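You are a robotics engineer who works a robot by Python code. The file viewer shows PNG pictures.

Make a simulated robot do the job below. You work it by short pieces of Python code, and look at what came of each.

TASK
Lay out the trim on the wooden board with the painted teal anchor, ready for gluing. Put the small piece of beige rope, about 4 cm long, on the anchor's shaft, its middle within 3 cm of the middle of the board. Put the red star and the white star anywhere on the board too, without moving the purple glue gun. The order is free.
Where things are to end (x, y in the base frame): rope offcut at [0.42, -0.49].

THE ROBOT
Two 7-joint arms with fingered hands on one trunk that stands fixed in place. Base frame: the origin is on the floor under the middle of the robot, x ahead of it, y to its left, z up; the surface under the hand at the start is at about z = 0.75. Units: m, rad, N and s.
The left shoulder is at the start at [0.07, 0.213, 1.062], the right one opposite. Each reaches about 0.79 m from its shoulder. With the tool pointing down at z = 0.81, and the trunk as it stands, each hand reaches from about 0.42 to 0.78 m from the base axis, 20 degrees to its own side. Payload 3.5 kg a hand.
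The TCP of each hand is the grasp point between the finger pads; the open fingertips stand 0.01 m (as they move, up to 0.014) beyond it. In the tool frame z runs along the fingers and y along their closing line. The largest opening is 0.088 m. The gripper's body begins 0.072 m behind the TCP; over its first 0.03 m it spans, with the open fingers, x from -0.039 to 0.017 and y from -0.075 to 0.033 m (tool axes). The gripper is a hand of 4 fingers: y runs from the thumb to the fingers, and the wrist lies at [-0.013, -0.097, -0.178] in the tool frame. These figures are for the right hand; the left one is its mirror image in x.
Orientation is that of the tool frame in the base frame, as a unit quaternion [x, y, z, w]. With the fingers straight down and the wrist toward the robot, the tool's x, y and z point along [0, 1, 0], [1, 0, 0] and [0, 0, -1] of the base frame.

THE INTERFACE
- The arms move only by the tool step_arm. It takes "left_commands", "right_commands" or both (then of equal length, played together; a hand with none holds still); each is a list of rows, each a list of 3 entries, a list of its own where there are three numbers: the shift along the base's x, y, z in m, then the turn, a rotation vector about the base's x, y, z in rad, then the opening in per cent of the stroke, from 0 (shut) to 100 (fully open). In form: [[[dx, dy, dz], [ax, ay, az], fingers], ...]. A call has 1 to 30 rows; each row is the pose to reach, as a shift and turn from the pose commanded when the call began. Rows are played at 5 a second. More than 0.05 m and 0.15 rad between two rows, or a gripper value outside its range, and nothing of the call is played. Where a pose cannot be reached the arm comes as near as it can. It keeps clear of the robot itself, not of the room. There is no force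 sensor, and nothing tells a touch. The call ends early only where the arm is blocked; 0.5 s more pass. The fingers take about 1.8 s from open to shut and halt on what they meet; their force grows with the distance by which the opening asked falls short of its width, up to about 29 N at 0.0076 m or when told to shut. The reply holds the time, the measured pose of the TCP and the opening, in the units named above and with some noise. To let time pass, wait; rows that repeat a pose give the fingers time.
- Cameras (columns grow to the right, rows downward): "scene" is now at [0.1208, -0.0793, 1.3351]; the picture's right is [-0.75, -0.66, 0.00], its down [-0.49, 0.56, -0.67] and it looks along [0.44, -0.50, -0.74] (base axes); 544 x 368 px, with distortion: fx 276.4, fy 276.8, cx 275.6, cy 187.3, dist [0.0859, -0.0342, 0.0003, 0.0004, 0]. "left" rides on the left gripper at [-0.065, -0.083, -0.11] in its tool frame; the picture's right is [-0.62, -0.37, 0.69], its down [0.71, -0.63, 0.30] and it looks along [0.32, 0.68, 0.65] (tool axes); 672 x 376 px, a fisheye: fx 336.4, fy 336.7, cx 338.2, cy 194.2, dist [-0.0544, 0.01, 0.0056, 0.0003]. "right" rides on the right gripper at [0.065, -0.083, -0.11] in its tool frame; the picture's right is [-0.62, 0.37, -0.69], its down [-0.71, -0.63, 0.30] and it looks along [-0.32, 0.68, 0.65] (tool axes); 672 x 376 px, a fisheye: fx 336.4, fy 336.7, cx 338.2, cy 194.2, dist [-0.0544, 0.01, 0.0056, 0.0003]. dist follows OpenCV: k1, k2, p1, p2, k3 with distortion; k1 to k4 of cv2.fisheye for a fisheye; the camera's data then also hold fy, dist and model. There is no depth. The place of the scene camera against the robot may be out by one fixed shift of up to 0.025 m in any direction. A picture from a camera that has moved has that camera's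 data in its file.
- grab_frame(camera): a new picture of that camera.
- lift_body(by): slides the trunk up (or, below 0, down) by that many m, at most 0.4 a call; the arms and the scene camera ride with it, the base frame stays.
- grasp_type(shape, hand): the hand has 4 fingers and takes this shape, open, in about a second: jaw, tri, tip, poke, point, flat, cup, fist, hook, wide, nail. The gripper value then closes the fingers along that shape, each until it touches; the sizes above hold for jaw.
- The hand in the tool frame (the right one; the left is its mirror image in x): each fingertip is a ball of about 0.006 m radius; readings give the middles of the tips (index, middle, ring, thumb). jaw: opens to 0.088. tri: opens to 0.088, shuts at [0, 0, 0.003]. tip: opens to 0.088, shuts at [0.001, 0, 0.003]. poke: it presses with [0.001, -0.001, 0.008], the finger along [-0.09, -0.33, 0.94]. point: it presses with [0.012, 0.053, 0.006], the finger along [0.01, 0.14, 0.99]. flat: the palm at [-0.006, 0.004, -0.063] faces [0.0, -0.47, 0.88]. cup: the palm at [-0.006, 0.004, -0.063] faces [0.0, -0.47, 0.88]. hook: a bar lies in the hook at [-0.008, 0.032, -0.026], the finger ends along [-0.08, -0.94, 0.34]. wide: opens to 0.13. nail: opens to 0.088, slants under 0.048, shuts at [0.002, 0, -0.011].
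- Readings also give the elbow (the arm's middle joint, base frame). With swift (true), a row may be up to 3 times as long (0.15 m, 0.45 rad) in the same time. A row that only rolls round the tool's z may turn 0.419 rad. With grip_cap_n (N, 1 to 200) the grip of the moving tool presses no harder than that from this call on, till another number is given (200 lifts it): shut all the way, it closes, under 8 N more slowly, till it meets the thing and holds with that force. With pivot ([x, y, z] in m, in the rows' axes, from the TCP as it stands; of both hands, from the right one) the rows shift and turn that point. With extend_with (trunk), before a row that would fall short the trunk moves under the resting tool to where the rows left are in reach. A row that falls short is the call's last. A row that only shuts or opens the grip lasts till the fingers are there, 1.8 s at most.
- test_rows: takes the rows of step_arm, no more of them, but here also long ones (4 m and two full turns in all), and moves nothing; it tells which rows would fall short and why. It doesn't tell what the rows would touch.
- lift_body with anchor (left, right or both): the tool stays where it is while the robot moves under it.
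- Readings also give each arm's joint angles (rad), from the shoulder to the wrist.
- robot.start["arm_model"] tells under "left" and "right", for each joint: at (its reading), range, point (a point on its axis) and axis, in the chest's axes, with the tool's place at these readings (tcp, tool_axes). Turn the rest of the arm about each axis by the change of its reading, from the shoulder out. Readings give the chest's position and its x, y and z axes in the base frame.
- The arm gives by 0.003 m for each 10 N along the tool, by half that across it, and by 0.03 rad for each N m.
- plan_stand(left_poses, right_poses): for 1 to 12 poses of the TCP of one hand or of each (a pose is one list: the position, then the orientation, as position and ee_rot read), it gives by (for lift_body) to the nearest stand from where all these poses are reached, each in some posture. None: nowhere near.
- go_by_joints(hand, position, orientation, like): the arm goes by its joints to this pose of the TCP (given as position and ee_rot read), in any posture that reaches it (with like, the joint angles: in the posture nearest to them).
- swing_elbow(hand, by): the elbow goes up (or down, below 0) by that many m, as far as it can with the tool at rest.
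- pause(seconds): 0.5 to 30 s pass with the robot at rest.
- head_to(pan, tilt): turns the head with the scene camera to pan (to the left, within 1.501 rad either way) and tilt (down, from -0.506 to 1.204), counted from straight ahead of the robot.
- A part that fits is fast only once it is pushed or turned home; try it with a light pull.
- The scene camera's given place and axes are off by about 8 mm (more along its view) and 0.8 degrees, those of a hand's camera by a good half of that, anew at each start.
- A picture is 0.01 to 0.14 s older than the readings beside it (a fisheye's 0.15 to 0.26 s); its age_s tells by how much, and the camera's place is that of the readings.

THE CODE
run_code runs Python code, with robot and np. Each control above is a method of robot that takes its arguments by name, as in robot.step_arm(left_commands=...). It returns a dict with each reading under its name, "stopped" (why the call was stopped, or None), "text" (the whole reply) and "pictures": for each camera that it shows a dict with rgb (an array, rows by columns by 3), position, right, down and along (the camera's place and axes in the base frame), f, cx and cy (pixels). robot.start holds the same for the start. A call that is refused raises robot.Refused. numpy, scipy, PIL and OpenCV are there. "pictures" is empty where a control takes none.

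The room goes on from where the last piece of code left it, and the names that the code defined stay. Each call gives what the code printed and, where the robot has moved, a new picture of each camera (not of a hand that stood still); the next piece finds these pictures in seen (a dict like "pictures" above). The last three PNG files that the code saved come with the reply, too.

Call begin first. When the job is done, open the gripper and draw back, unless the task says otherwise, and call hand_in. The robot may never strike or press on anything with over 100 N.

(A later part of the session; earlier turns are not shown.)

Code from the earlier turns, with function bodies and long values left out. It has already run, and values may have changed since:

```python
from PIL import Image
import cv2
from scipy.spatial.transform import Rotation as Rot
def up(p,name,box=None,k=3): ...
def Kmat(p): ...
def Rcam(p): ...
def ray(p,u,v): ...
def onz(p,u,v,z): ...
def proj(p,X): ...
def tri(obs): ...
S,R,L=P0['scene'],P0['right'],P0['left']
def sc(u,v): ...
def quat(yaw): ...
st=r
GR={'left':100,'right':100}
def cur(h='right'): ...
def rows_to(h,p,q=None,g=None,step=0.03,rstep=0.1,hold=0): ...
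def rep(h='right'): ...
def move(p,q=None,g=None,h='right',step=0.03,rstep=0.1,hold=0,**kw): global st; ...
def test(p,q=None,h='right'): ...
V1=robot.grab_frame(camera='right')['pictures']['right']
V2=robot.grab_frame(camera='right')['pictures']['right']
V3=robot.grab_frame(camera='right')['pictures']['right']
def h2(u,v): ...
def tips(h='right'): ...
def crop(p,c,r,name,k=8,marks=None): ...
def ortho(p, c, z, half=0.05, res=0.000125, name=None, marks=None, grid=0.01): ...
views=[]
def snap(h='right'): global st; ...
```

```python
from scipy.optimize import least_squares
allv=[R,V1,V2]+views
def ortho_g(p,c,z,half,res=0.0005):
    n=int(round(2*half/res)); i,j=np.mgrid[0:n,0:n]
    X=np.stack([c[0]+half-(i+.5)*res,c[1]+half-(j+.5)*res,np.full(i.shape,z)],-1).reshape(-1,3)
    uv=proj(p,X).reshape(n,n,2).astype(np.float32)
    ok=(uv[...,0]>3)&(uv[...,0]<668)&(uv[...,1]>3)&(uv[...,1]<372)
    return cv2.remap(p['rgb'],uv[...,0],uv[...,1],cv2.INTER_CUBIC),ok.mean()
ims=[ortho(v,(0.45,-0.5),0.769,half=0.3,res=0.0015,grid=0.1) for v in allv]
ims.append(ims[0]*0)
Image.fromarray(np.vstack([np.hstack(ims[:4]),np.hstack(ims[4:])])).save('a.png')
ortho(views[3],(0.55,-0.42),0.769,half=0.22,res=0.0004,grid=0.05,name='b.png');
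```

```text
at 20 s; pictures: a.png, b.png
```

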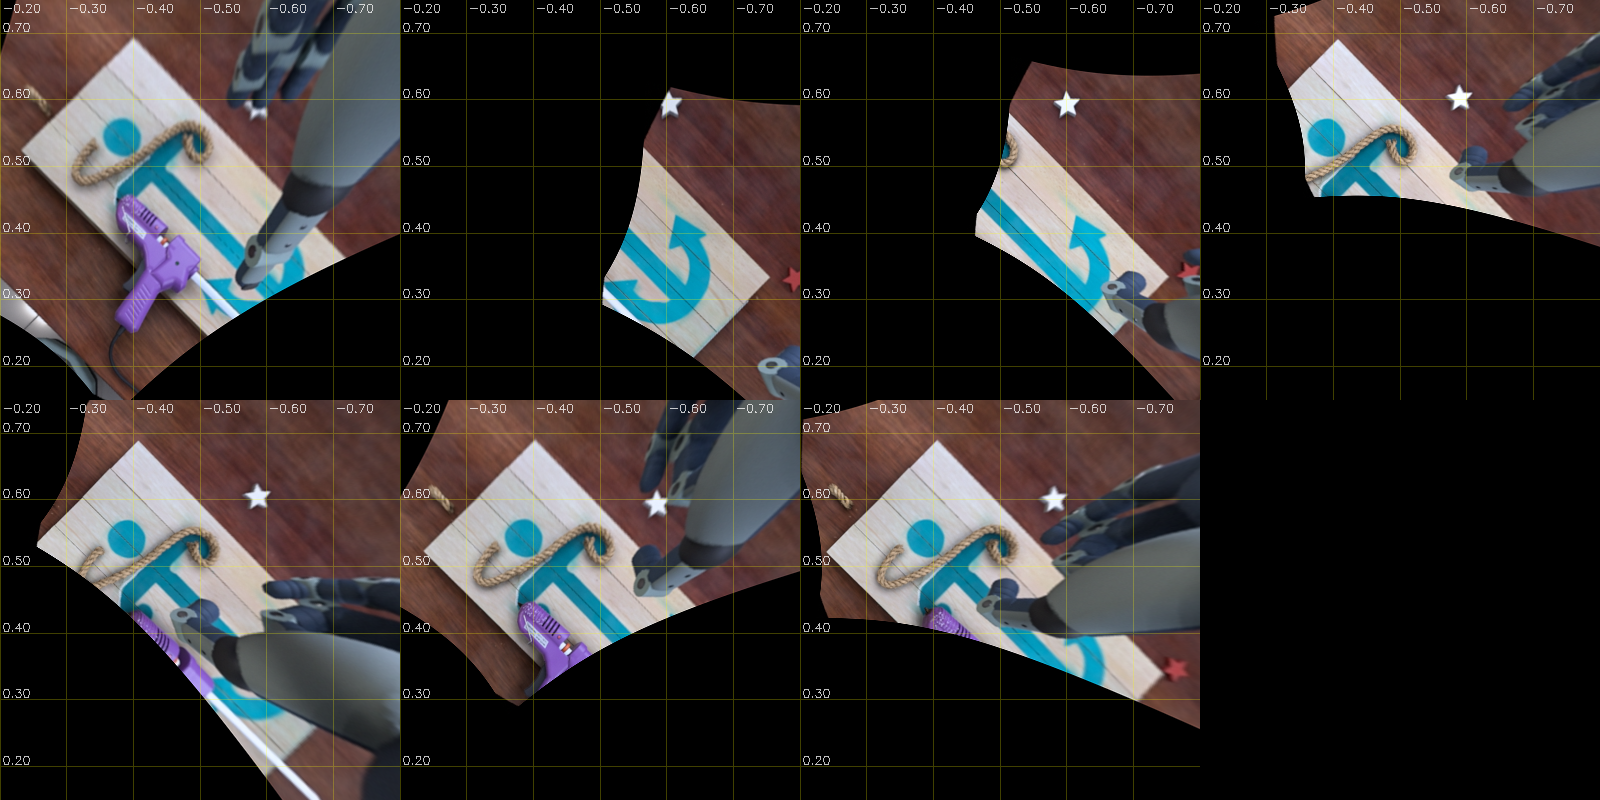

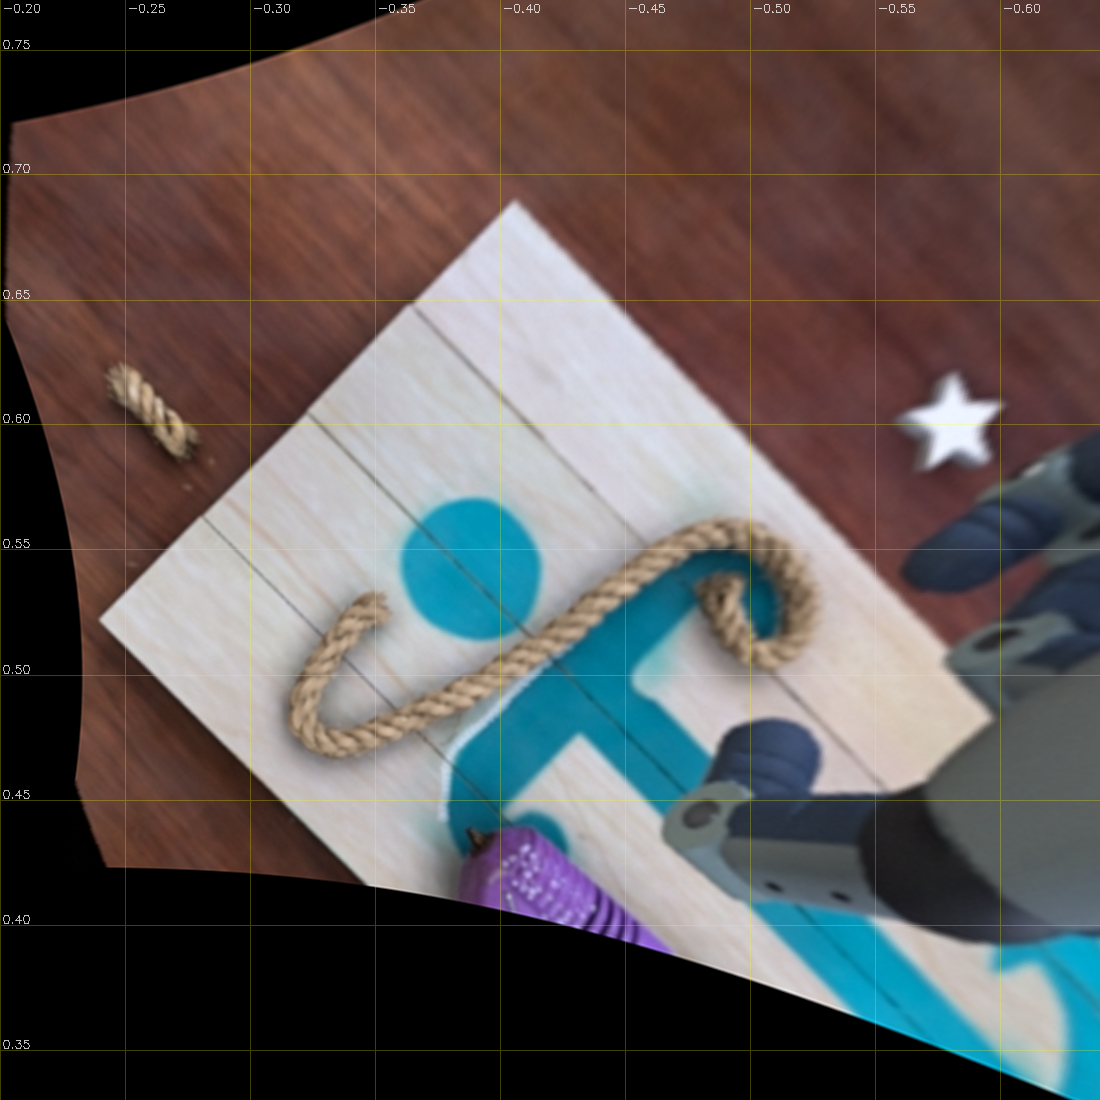

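```python
feats=[((0.689,-0.406,.769),6,.012),((0.522,-0.240,.769),6,.012),((0.476,-0.432,.769),6,.012),((0.542,-0.389,.769),6,.033),((0.498,-0.453,.769),6,.014),
((0.648,-0.365,.769),6,.012),((0.604,-0.324,.769),6,.012),((0.564,-0.281,.769),6,.012),((0.522,-0.50,.776),6,.025),((0.485,-0.335,.776),6,.025),((0.609,-0.594,.755),6,.025),
((0.427,-0.614,.769),1,.015),((0.334,-0.755,.769),1,.012),((0.401,-0.66,.769),1,.012),((0.371,-0.603,.769),1,.012),((0.318,-0.618,.769),1,.012),((0.333,-0.804,.755),1,.025)]
obs=[];X0=[]
for fi,(c,ref,hw) in enumerate(feats):
    T,_=ortho_g(allv[ref],c,c[2],hw); o=[]
    for vi,v in enumerate(allv):
        I,ok=ortho_g(v,c,c[2],hw+0.012)
        _,ok=ortho_g(v,c,c[2],hw)
        if ok<0.97: continue
        m=cv2.matchTemplate(I,T,cv2.TM_CCOEFF_NORMED); i,j=np.unravel_index(m.argmax(),m.shape)
        if m.max()<0.88 or min(i,j)==0 or max(i,j)==m.shape[0]-1: continue
        X=np.array([c[0]-(i-24)*.0005,c[1]-(j-24)*.0005,c[2]]); o.append((vi,proj(v,X)[0],m.max()))
    print(fi,[(a,round(float(b),2)) for a,_,b in o])
    if len(o)>=2:
        for vi,uv,_ in o: obs.append((len(X0),vi,uv))
        X0.append(c)
def corr(p,x):
    q=dict(p); Rc=Rcam(p); q['position']=np.array(p['position'])+Rc@x[:3]; Rn=Rc@Rot.from_rotvec(x[3:6]).as_matrix()
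    q['right'],q['down'],q['along']=Rn.T; return q
X0=np.array(X0);nv=len(allv)
def res(x,use_tips=False):
    cv=x[:6];pv=x[6:6+6*nv].reshape(nv,6);X=x[6+6*nv:].reshape(-1,3)
    cs=[corr(v,cv+pv[i]) for i,v in enumerate(allv)]
    r=[(proj(cs[vi],X[fi])[0]-uv)/0.6 for fi,vi,uv in obs]
    r+=[cv[:3]/0.004,cv[3:]/0.008,(pv[:,:3]/0.0004).ravel(),(pv[:,3:]/0.0015).ravel()]
    return np.concatenate(r)
sol=least_squares(res,np.r_[np.zeros(6+6*nv),X0.ravel()],loss='soft_l1',x_scale=0.001)
CAL=sol.x[:6];print(CAL,np.sqrt(np.diag(np.linalg.inv(sol.jac.T@sol.jac)))[:6]);print(sol.x[6+6*nv:].reshape(-1,3)); print(np.sqrt(np.mean(sol.fun[:2*len(obs)]**2))*.6)
v=views[3];T=v['tcp']+v['q'].apply(v['tips'])
print(proj(corr(v,CAL),T)*2)
crop(corr(v,CAL),(345,255),85,'a.png',k=6,marks=T)
```

```text
0 [(0, 0.98), (3, 0.99), (4, 0.99), (5, 0.99), (6, 1.0)]
1 [(0, 0.93), (5, 0.93)]
2 [(0, 0.99), (3, 1.0), (4, 1.0), (5, 1.0), (6, 1.0)]
3 [(0, 0.98), (3, 0.99), (4, 0.99), (5, 0.99), (6, 1.0)]
4 [(0, 0.99), (3, 1.0), (4, 1.0), (5, 1.0), (6, 1.0)]
5 [(0, 0.97), (3, 0.99), (4, 1.0), (5, 0.99), (6, 1.0)]
6 [(0, 0.97), (4, 1.0), (5, 0.99), (6, 1.0)]
7 [(0, 0.97), (4, 1.0), (5, 0.99), (6, 1.0)]
8 [(0, 0.92), (3, 0.94), (4, 0.97), (5, 0.95), (6, 1.0)]
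9 [(6, 1.0)]
10 [(2, 0.97), (3, 0.98), (4, 0.99), (5, 0.98), (6, 1.0)]
11 [(1, 1.0), (2, 1.0)]
12 [(1, 1.0), (2, 0.99), (6, 0.93)]
13 [(1, 1.0), (2, 1.0)]
14 [(1, 1.0), (2, 1.0), (6, 0.99)]
15 [(1, 1.0), (2, 0.99)]
16 [(1, 1.0)]
[-0.0024  0.001  -0.0042 -0.0096  0.0037 -0.006 ] [0.0038 0.002  0.0038 0.0036 0.0027 0.0029]
[[ 0.6875 -0.404   0.7654]
 [ 0.5192 -0.2352  0.7656]
 [ 0.4718 -0.4303  0.7663]
 [ 0.539  -0.3866  0.7658]
 [ 0.4942 -0.4521  0.7655]
 [ 0.6465 -0.3625  0.7653]
 [ 0.602  -0.3207  0.7654]
 [ 0.5612 -0.2768  0.7663]
 [ 0.5185 -0.4993  0.7733]
 [ 0.6074 -0.5984  0.7489]
 [ 0.4239 -0.6093  0.7691]
 [ 0.3307 -0.7518  0.7662]
 [ 0.3981 -0.6554  0.7683]
 [ 0.3685 -0.5986  0.7672]
 [ 0.3153 -0.6138  0.7664]]
0.16496506353942694
[[725.0106 419.658 ]
 [822.2967 498.1036]
 [877.6597 546.3713]
 [653.0466 578.7003]]
at 20 s; pictures: a.png
```

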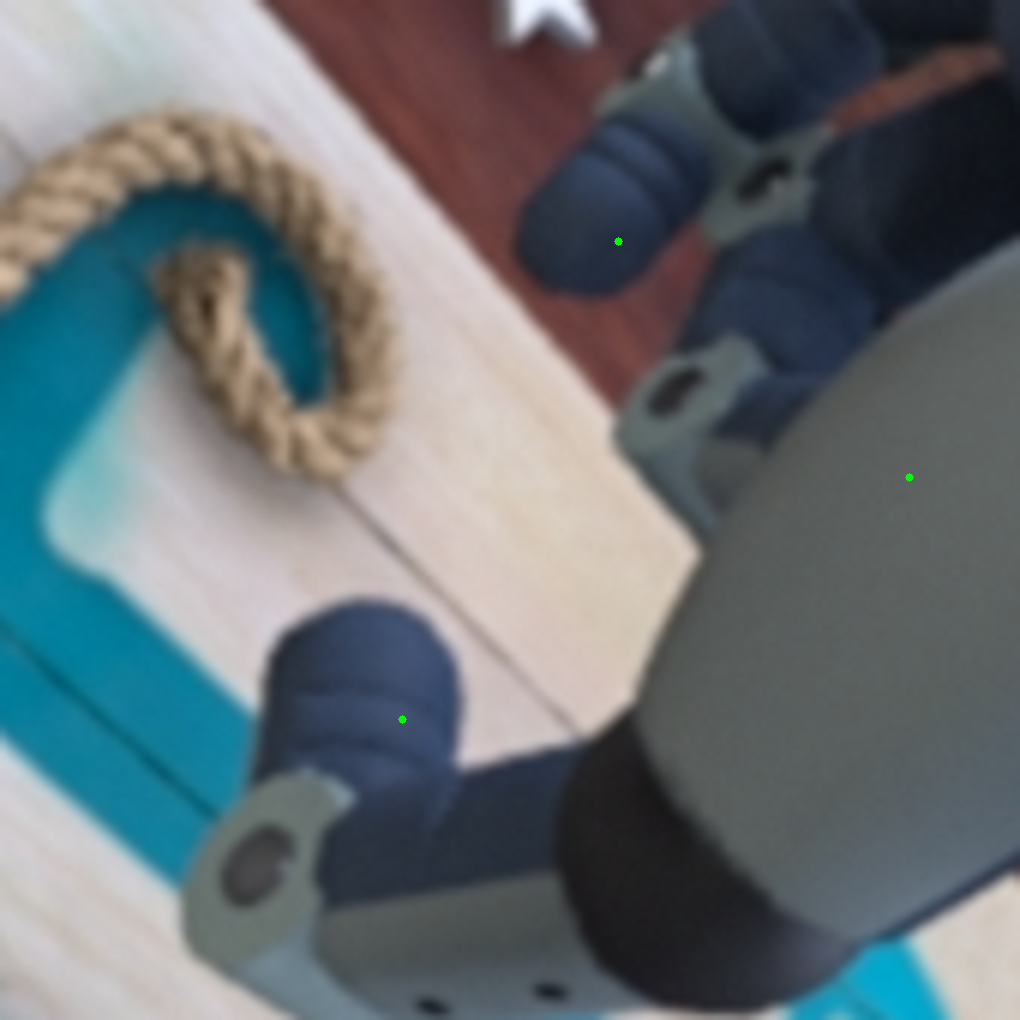

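```python
x0,y0=345-85,255-85
tipobs=[(T[0],np.array([x0+578/6-.5,y0+234/6-.5])),(T[3],np.array([x0+365/6-.5,y0+690/6-.5]))]
def res2(x):
    c=corr(views[3],x[:6])
    return np.r_[res(x),np.concatenate([(proj(c,X)[0]-uv)/1.5 for X,uv in tipobs])]
sol=least_squares(res2,sol.x,loss='soft_l1',x_scale=0.001)
CAL=sol.x[:6];print(CAL,np.sqrt(np.diag(np.linalg.inv(sol.jac.T@sol.jac)))[:6]);print(sol.x[6+6*nv:].reshape(-1,3),sol.fun[-4:])
move([0.58,-0.28,0.87],quat(-45),g=30); A1=snap()
move([0.61,-0.255,0.82],quat(-45)); A2=snap()
print(st['right_fingertips'])
Image.fromarray(np.hstack([ortho(corr(a,CAL),(0.61,-0.26),0.756,half=0.05,res=0.00015) for a in (A1,A2)])).save('a.png')
```

```text
[ 0.0005  0.0018 -0.0071 -0.0063  0.0029 -0.004 ] [0.0006 0.0009 0.0015 0.0033 0.0026 0.0028]
[[ 0.6866 -0.4036  0.7698]
 [ 0.5179 -0.2352  0.7703]
 [ 0.4709 -0.4302  0.77  ]
 [ 0.538  -0.3864  0.7698]
 [ 0.4934 -0.4519  0.7693]
 [ 0.6454 -0.3621  0.7698]
 [ 0.6009 -0.3204  0.77  ]
 [ 0.5601 -0.2766  0.7707]
 [ 0.5176 -0.4991  0.7771]
 [ 0.6065 -0.5976  0.7534]
 [ 0.4231 -0.6086  0.7731]
 [ 0.33   -0.7516  0.7695]
 [ 0.3974 -0.6547  0.7721]
 [ 0.3677 -0.598   0.7708]
 [ 0.3145 -0.6132  0.7698]] [ 0.5332  0.3273 -0.0858  1.3821]
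t 21.9 right [0.5799, -0.2804, 0.872] [0.924, 0.382, -0.002, 0.001] w 0.0263 stopped None elbow [0.2917, -0.1559, 1.2497] chest z 1.062
t 23.5 right [0.6094, -0.2544, 0.8177] [0.924, 0.383, 0.003, 0.003] w 0.0263 stopped None elbow [0.3226, -0.1487, 1.1995] chest z 1.062
[[0.002, 0.0188, -0.0097], [-0.0072, -0.0031, -0.0396], [-0.0207, -0.0057, -0.0455], [0.0011, -0.0197, -0.0113]]
at 24 s; pictures: scene, right, a.png
```

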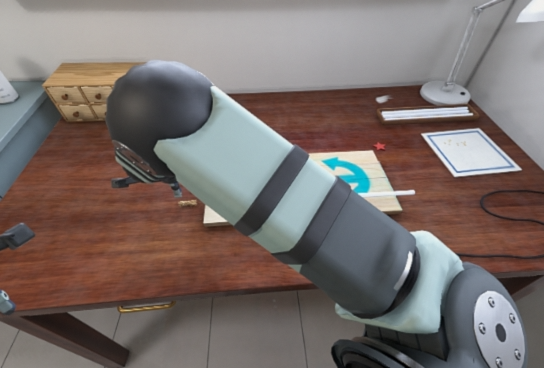

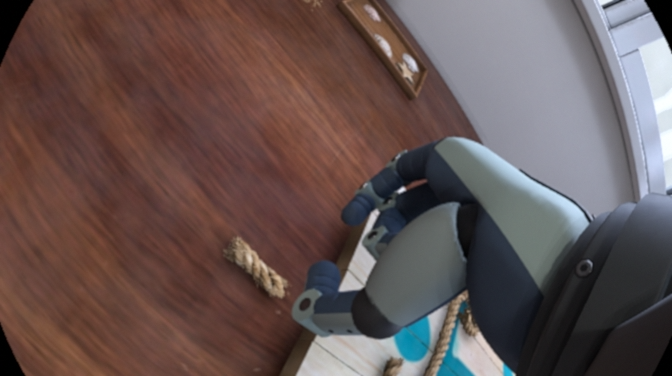

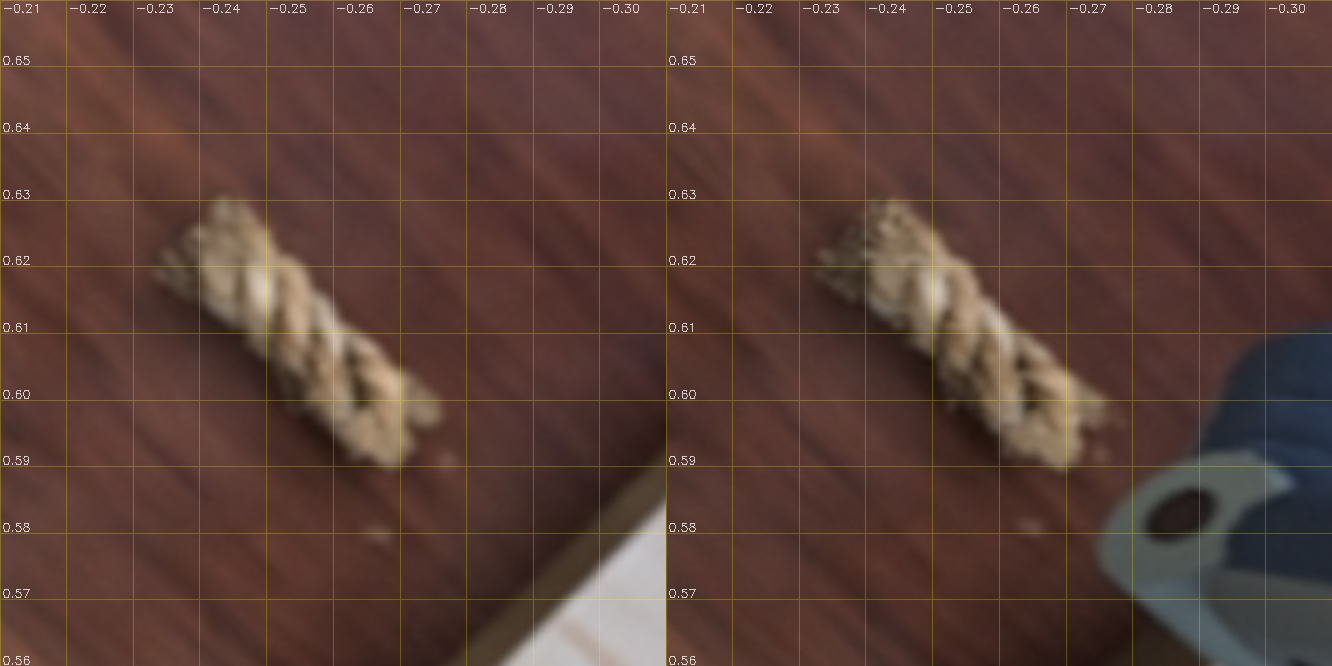

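```python
def rel(d,rv=(0,0,0),g=None,h='right',n=1,hold=0,quiet=False,**kw):
    global st
    g=GR[h] if g is None else g; GR[h]=g
    rows=[[[float(a)*i/n for a in d],[float(a)*i/n for a in rv],float(g)] for i in range(1,n+1)]
    st=robot.step_arm(**{h+'_commands':rows+[rows[-1]]*hold},**kw)
    if not quiet: rep(h)
    if st['stopped']: print('!!',st['text'][:400])
    return st
def mid(h='right'):
    t=tips(h); return (t[0]+t[3])/2
def show():
    t=tips(); print('tcp',st['right_position'],'idx',t[0],'thumb',t[3],'mid',mid(),'w',st['right_gripper_width'],'rot',st['right_ee_rot'])
tgt=np.array([0.609,-0.2545])
d=np.r_[tgt-mid()[:2],0.775-st['right_position'][2]]
rel(d,(quat(-44)*cur()[1].inv()).as_rotvec(),n=4,hold=1);show()
d=np.r_[tgt-mid()[:2],0.757-st['right_position'][2]]
rel(d,n=4,hold=1);show()
A3=snap();crop(corr(A3,CAL),(330,240),100,'a.png',k=5,marks=[[0.609,-0.2545,0.756],tips()[0],tips()[3]])
```

```text
t 25.1 right [0.609, -0.2569, 0.7739] [0.921, 0.39, -0.001, -0.003] w 0.0263 stopped None elbow [0.3379, -0.1475, 1.1723] chest z 1.0629
tcp [0.609, -0.2569, 0.7739] idx [ 0.6239 -0.2686  0.7835] thumb [ 0.5957 -0.2425  0.7853] mid [ 0.6098 -0.2555  0.7844] w 0.0263 rot [0.921, 0.39, -0.001, -0.003]
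t 26.1 right [0.6078, -0.2562, 0.7588] [0.921, 0.39, 0.0, -0.002] w 0.0263 stopped None elbow [0.3431, -0.1499, 1.1641] chest z 1.0629
tcp [0.6078, -0.2562, 0.7588] idx [ 0.6227 -0.2679  0.7684] thumb [ 0.5944 -0.2417  0.7702] mid [ 0.6086 -0.2548  0.7693] w 0.0263 rot [0.921, 0.39, 0.0, -0.002]
at 27 s; pictures: scene, right, a.png
```

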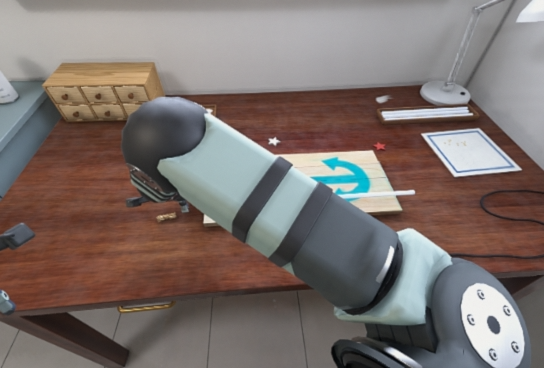

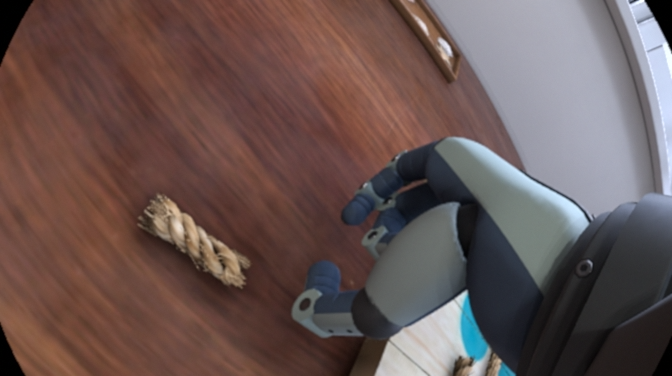

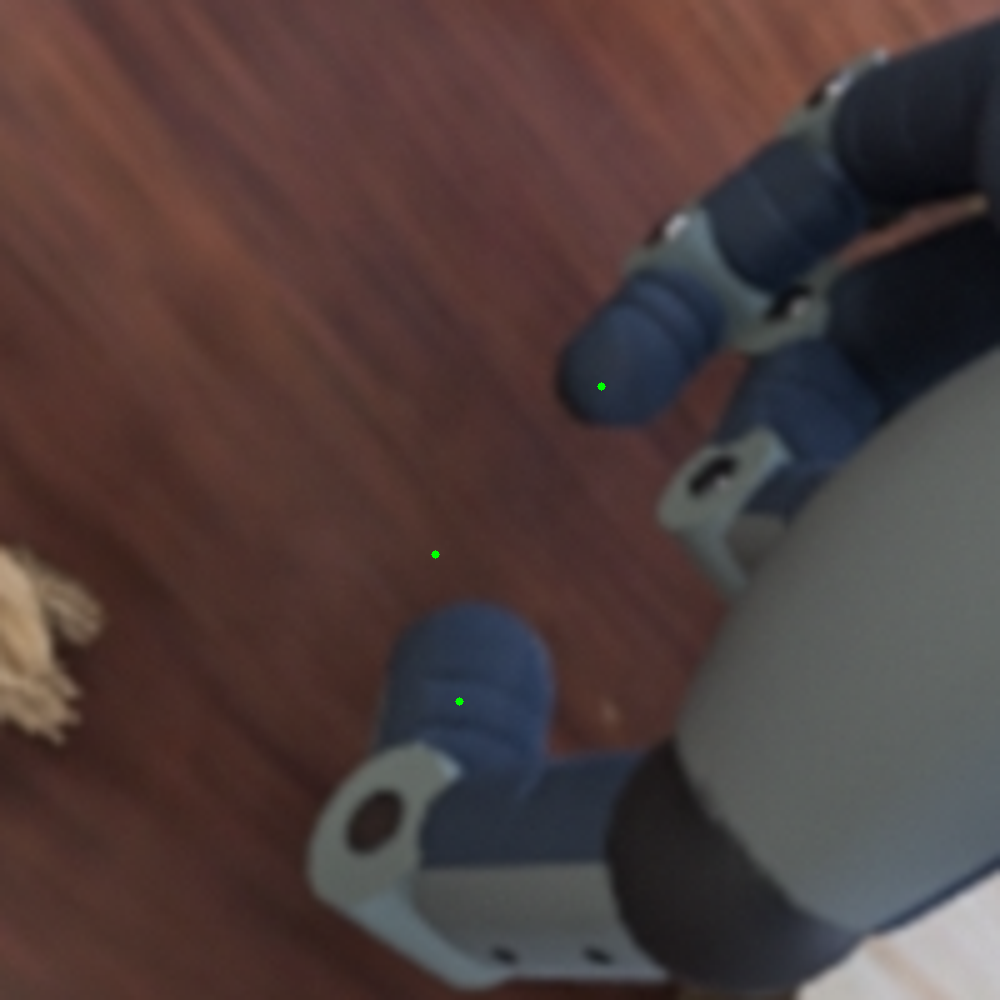

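```python
rel([0,0,0.04],n=3);A4=snap()
robot.pause(seconds=1.0);A5=snap()
Image.fromarray(np.hstack([ortho(corr(a,CAL),(0.62,-0.22),0.756,half=0.07,res=0.00028) for a in (A3,A4,A5)])).save('a.png')
```

```text
t 27.7 right [0.6072, -0.2571, 0.7995] [0.921, 0.39, 0.0, -0.002] w 0.0263 stopped None elbow [0.3325, -0.1554, 1.1921] chest z 1.0629
at 30 s; pictures: scene, right, a.png
```

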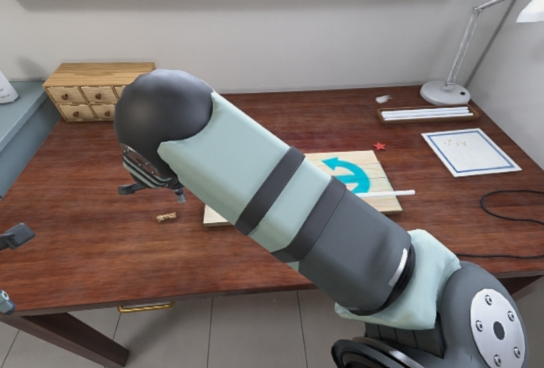

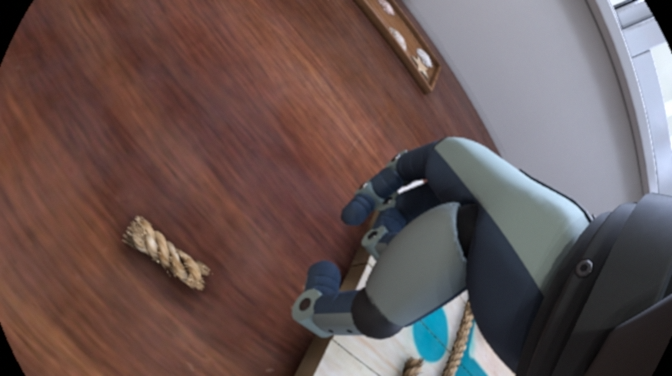

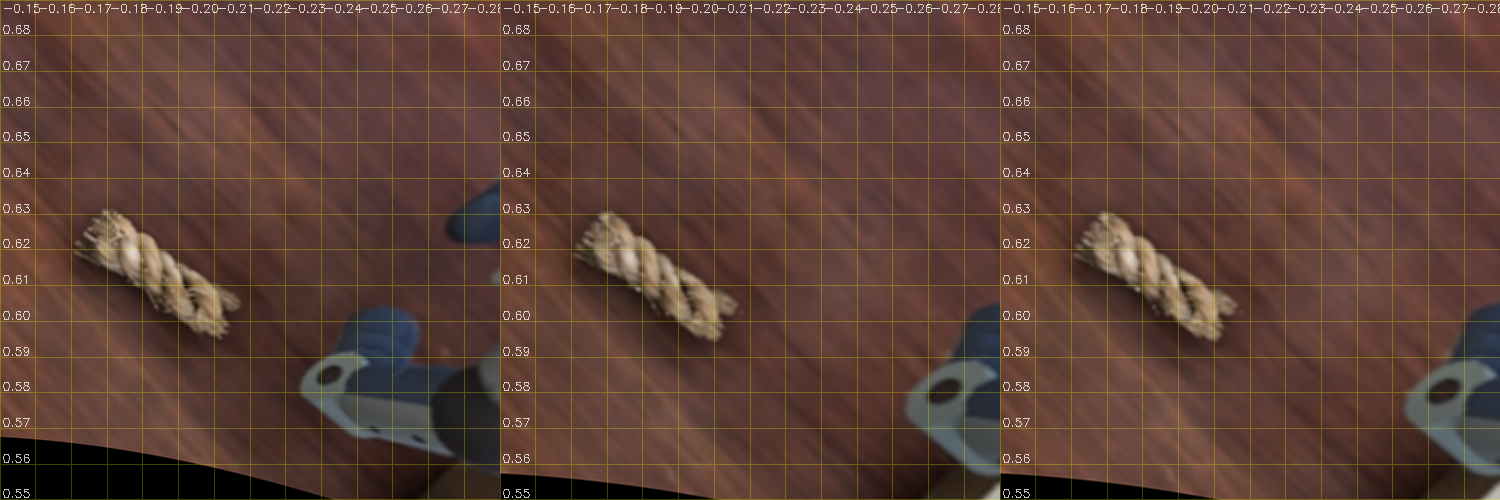

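```python
tgt=np.array([0.6122,-0.194])
rel(np.r_[tgt-mid()[:2],0],(quat(-34)*cur()[1].inv()).as_rotvec(),n=4,hold=1);show()
B1=snap()
rel(np.r_[tgt-mid()[:2],0.768-st['right_position'][2]],n=6,hold=1);show()
B2=snap()
Image.fromarray(np.hstack([ortho(corr(a,CAL),(0.61,-0.195),0.756,half=0.05,res=0.00016,marks=[tips()[0],tips()[3],mid()]) for a in (B1,B2)])).save('a.png')
```

```text
t 31.0 right [0.6121, -0.196, 0.7994] [0.882, 0.471, -0.002, 0.003] w 0.0263 stopped None elbow [0.3273, -0.1431, 1.1941] chest z 1.0615
tcp [0.6121, -0.196, 0.7994] idx [ 0.6288 -0.2047  0.8092] thumb [ 0.5963 -0.184   0.8106] mid [ 0.6126 -0.1944  0.8099] w 0.0263 rot [0.882, 0.471, -0.002, 0.003]
t 33.0 right [0.6126, -0.193, 0.7674] [0.883, 0.47, -0.001, 0.003] w 0.0263 stopped None elbow [0.3375, -0.1487, 1.1715] chest z 1.0628
tcp [0.6126, -0.193, 0.7674] idx [ 0.6293 -0.2018  0.7772] thumb [ 0.5969 -0.181   0.7786] mid [ 0.6131 -0.1914  0.7779] w 0.0263 rot [0.883, 0.47, -0.001, 0.003]
at 34 s; pictures: scene, right, a.png
```

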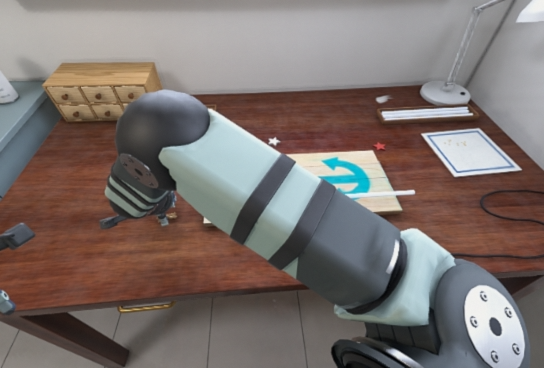

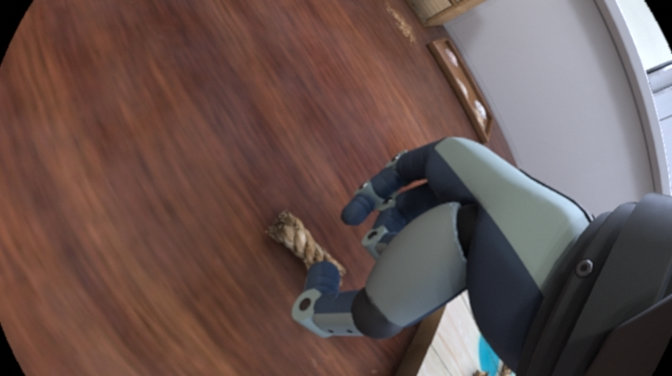

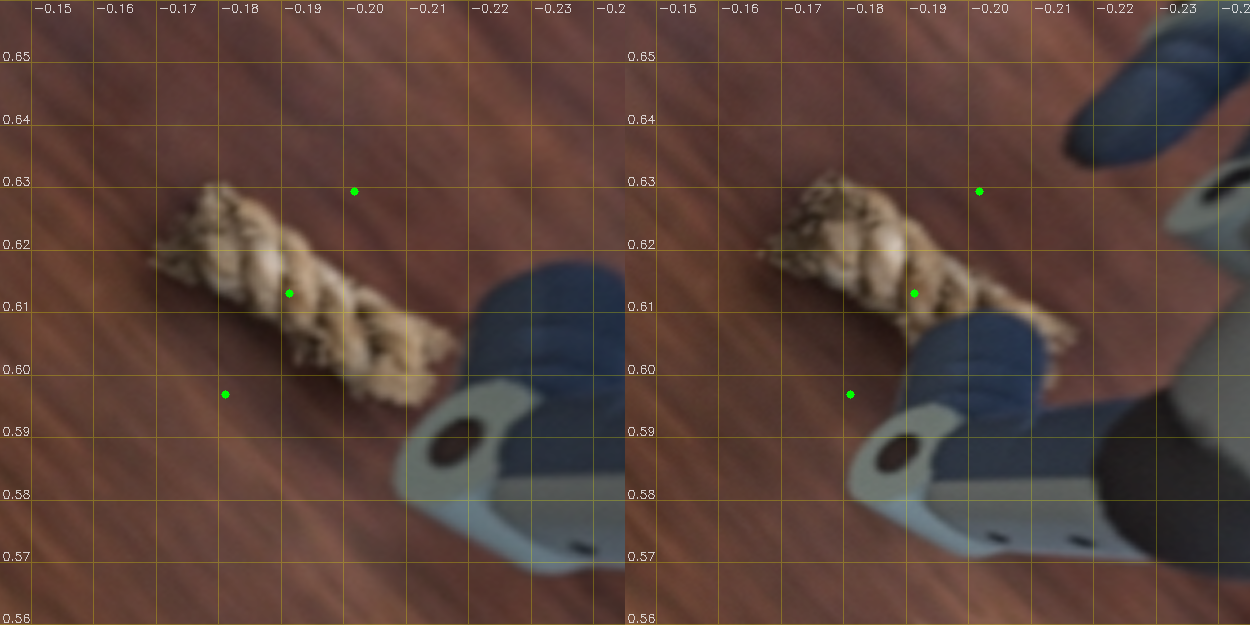

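```python
rel([0,-0.002,-0.012],n=4,hold=1);show()
for i in range(4):
    rel([0,0,-0.002],hold=1,quiet=True);show();print('   ',st['right_fingertips'][0],st['right_fingertips'][3])
B3=snap();crop(corr(B3,CAL),(330,240),100,'a.png',k=5,marks=[[0.6128,-0.1935,0.756],tips()[0],tips()[3]])
```

```text
t 34.6 right [0.6121, -0.1956, 0.7558] [0.883, 0.47, -0.002, 0.003] w 0.0263 stopped None elbow [0.3426, -0.1511, 1.1651] chest z 1.0628
tcp [0.6121, -0.1956, 0.7558] idx [ 0.6288 -0.2044  0.7656] thumb [ 0.5964 -0.1836  0.767 ] mid [ 0.6126 -0.194   0.7663] w 0.0263 rot [0.883, 0.47, -0.002, 0.003]
tcp [0.6116, -0.1966, 0.7541] idx [ 0.6283 -0.2054  0.7639] thumb [ 0.5959 -0.1846  0.7653] mid [ 0.6121 -0.195   0.7646] w 0.0263 rot [0.883, 0.47, -0.002, 0.003]
    [0.002, 0.0188, -0.0097] [0.0011, -0.0197, -0.0113]
tcp [0.6117, -0.1954, 0.7508] idx [ 0.6284 -0.2042  0.7606] thumb [ 0.596  -0.1834  0.762 ] mid [ 0.6122 -0.1938  0.7613] w 0.0263 rot [0.883, 0.47, -0.002, 0.003]
    [0.002, 0.0188, -0.0097] [0.0011, -0.0197, -0.0113]
tcp [0.6121, -0.1978, 0.7487] idx [ 0.6288 -0.2066  0.7585] thumb [ 0.5964 -0.1858  0.7599] mid [ 0.6126 -0.1962  0.7592] w 0.0263 rot [0.883, 0.47, -0.002, 0.003]
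    [0.002, 0.0188, -0.0097] [0.0011, -0.0197, -0.0113]
tcp [0.6118, -0.1967, 0.746] idx [ 0.6285 -0.2055  0.7558] thumb [ 0.5961 -0.1847  0.7572] mid [ 0.6123 -0.1951  0.7565] w 0.0263 rot [0.883, 0.47, -0.002, 0.003]
    [0.002, 0.0188, -0.0097] [0.0011, -0.0197, -0.0113]
at 38 s; pictures: scene, right, a.png
```

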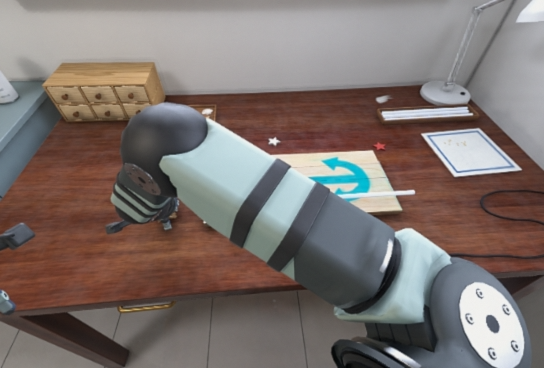

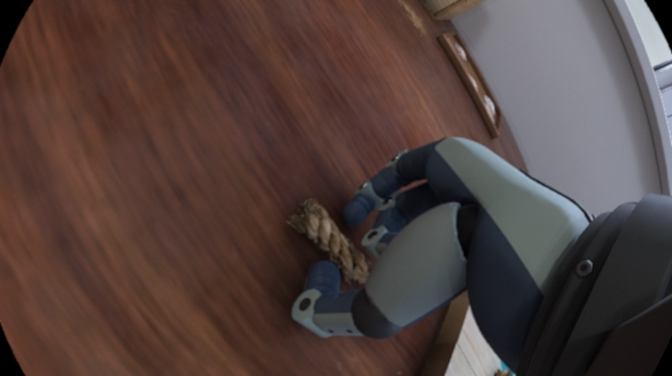

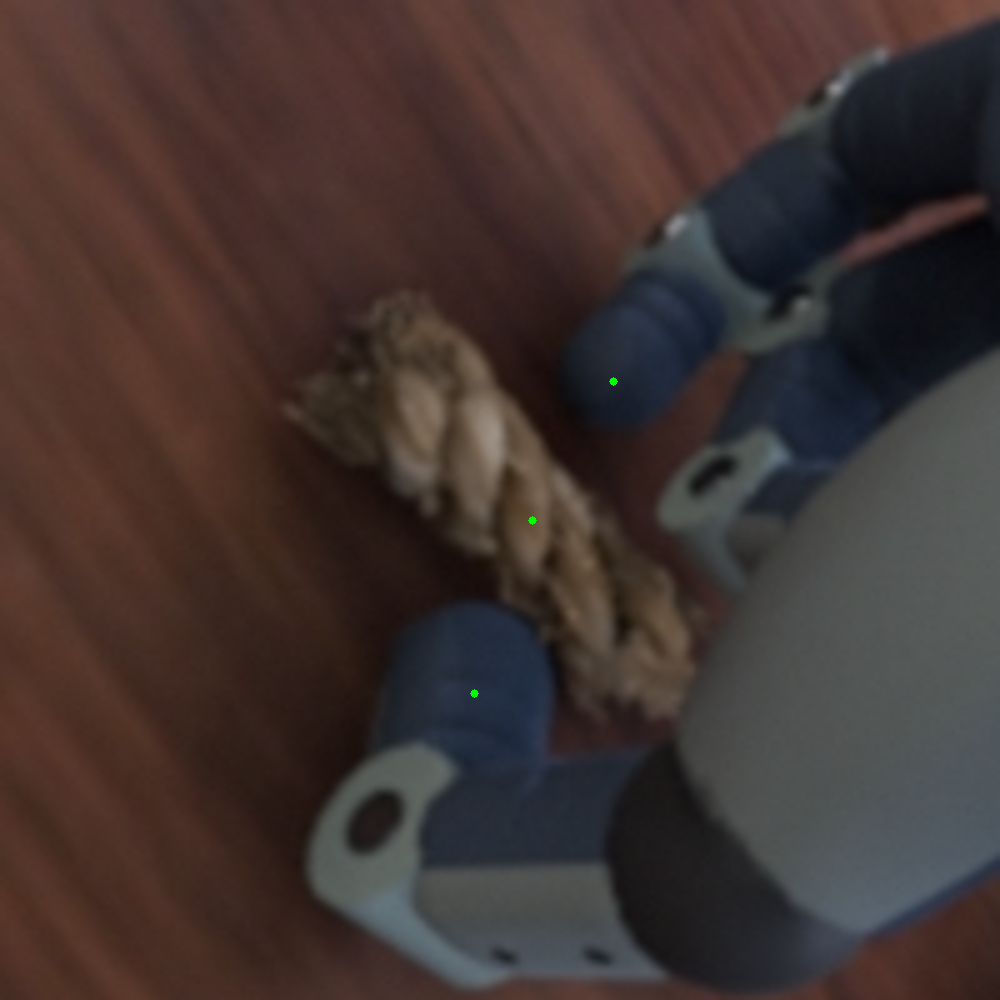

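```python
for i in range(2):
    rel([0,0,-0.0015],hold=1,quiet=True);show();print('   ',st['right_fingertips'][0],st['right_fingertips'][3])
for i in range(3):
    r=robot.grab_frame(camera='right'); print(r.get('right_position'),r['pictures']['right']['position'])
```

```text
tcp [0.612, -0.1965, 0.746] idx [ 0.6284 -0.2059  0.7571] thumb [ 0.5963 -0.1845  0.7572] mid [ 0.6123 -0.1952  0.7571] w 0.0265 rot [0.883, 0.47, -0.001, 0.003]
    [0.0013, 0.0189, -0.011] [0.0011, -0.0197, -0.0113]
tcp [0.6121, -0.1966, 0.7455] idx [ 0.6286 -0.2062  0.757 ] thumb [ 0.5964 -0.1846  0.7567] mid [ 0.6125 -0.1954  0.7568] w 0.0268 rot [0.883, 0.469, 0.0, 0.003]
    [0.0012, 0.0191, -0.0114] [0.0011, -0.0197, -0.0113]
None [ 0.5786 -0.0946  0.8546]
None [ 0.5786 -0.0946  0.8546]
None [ 0.5786 -0.0946  0.8546]
at 39 s; pictures: scene
```

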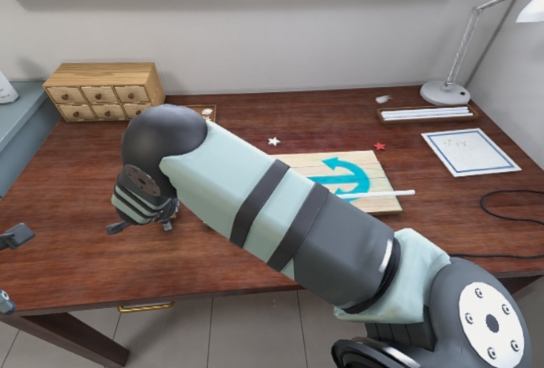

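```python
rel([0,0,0.001],quiet=True)
rel([0,0,0],g=0,grip_cap_n=5);show()
rel([0,0,0],g=0,hold=3);show()
rel([0,0,0.04],n=5,hold=1);show()
B4=snap();crop(corr(B4,CAL),(330,240),100,'a.png',k=5,marks=[tips()[0],tips()[3]])
```

```text
t 40.8 right [0.6117, -0.1966, 0.7459] [0.883, 0.469, -0.001, 0.003] w 0.0092 stopped None elbow [0.343, -0.1479, 1.1532] chest z 1.0629
tcp [0.6117, -0.1966, 0.7459] idx [ 0.6199 -0.199   0.7559] thumb [ 0.6034 -0.189   0.7568] mid [ 0.6117 -0.194   0.7564] w 0.0092 rot [0.883, 0.469, -0.001, 0.003]
t 41.9 right [0.6117, -0.1963, 0.7457] [0.883, 0.469, -0.001, 0.003] w 0.0056 stopped None elbow [0.343, -0.1479, 1.1532] chest z 1.0628
tcp [0.6117, -0.1963, 0.7457] idx [ 0.6192 -0.1974  0.7571] thumb [ 0.603  -0.1872  0.7575] mid [ 0.6111 -0.1923  0.7573] w 0.0056 rot [0.883, 0.469, -0.001, 0.003]
t 43.6 right [0.6114, -0.195, 0.7849] [0.883, 0.469, -0.001, 0.002] w 0.0059 stopped None elbow [0.3316, -0.1488, 1.187] chest z 1.0628
tcp [0.6114, -0.195, 0.7849] idx [ 0.6189 -0.1962  0.7963] thumb [ 0.6027 -0.1859  0.7968] mid [ 0.6108 -0.191   0.7965] w 0.0059 rot [0.883, 0.469, -0.001, 0.002]
at 44 s; pictures: scene, right, a.png
```

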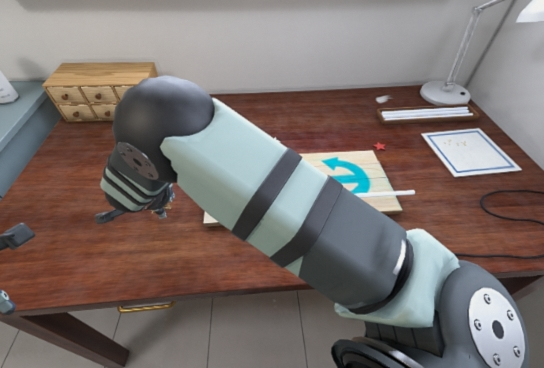

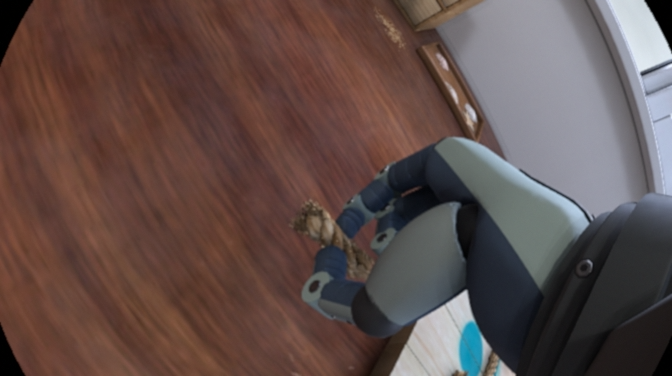

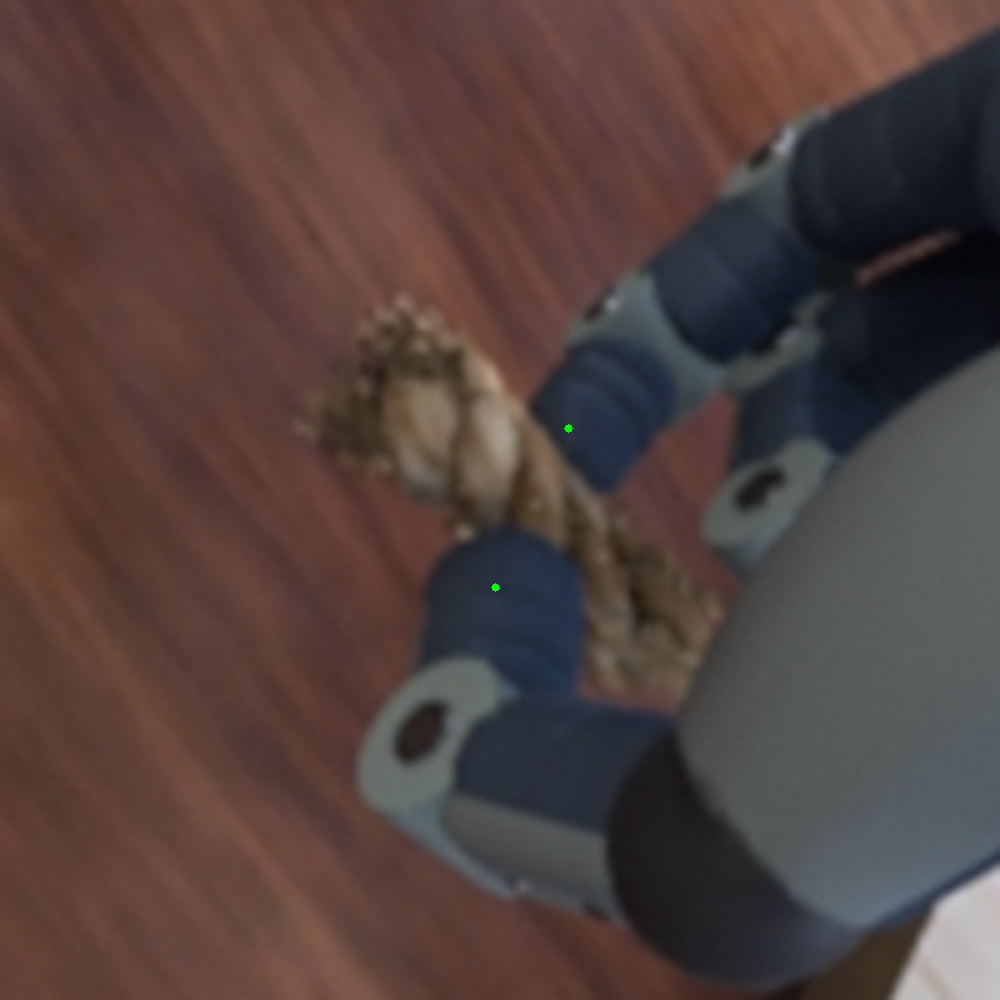

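```python
move([0.60,-0.21,0.87],step=0.02)
move([0.42,-0.42,0.89],quat(-20),step=0.02);C1=snap()
move([0.37,-0.44,0.89],quat(-10),step=0.02);C2=snap()
up(C1,'a.png',None,2);up(C2,'b.png',None,2)
```

```text
t 45.4 right [0.6005, -0.2107, 0.8711] [0.883, 0.469, 0.0, 0.003] w 0.006 stopped None elbow [0.2945, -0.1617, 1.2466] chest z 1.0617
t 49.4 right [0.4206, -0.4217, 0.8888] [0.818, 0.575, -0.002, -0.003] w 0.0058 stopped None elbow [0.1752, -0.3294, 1.3134] chest z 1.0609
t 50.8 right [0.369, -0.4379, 0.8909] [0.766, 0.643, 0.001, 0.0] w 0.0058 stopped None elbow [0.1594, -0.33, 1.3198] chest z 1.0613
at 51 s; pictures: scene, right, a.png, b.png
```

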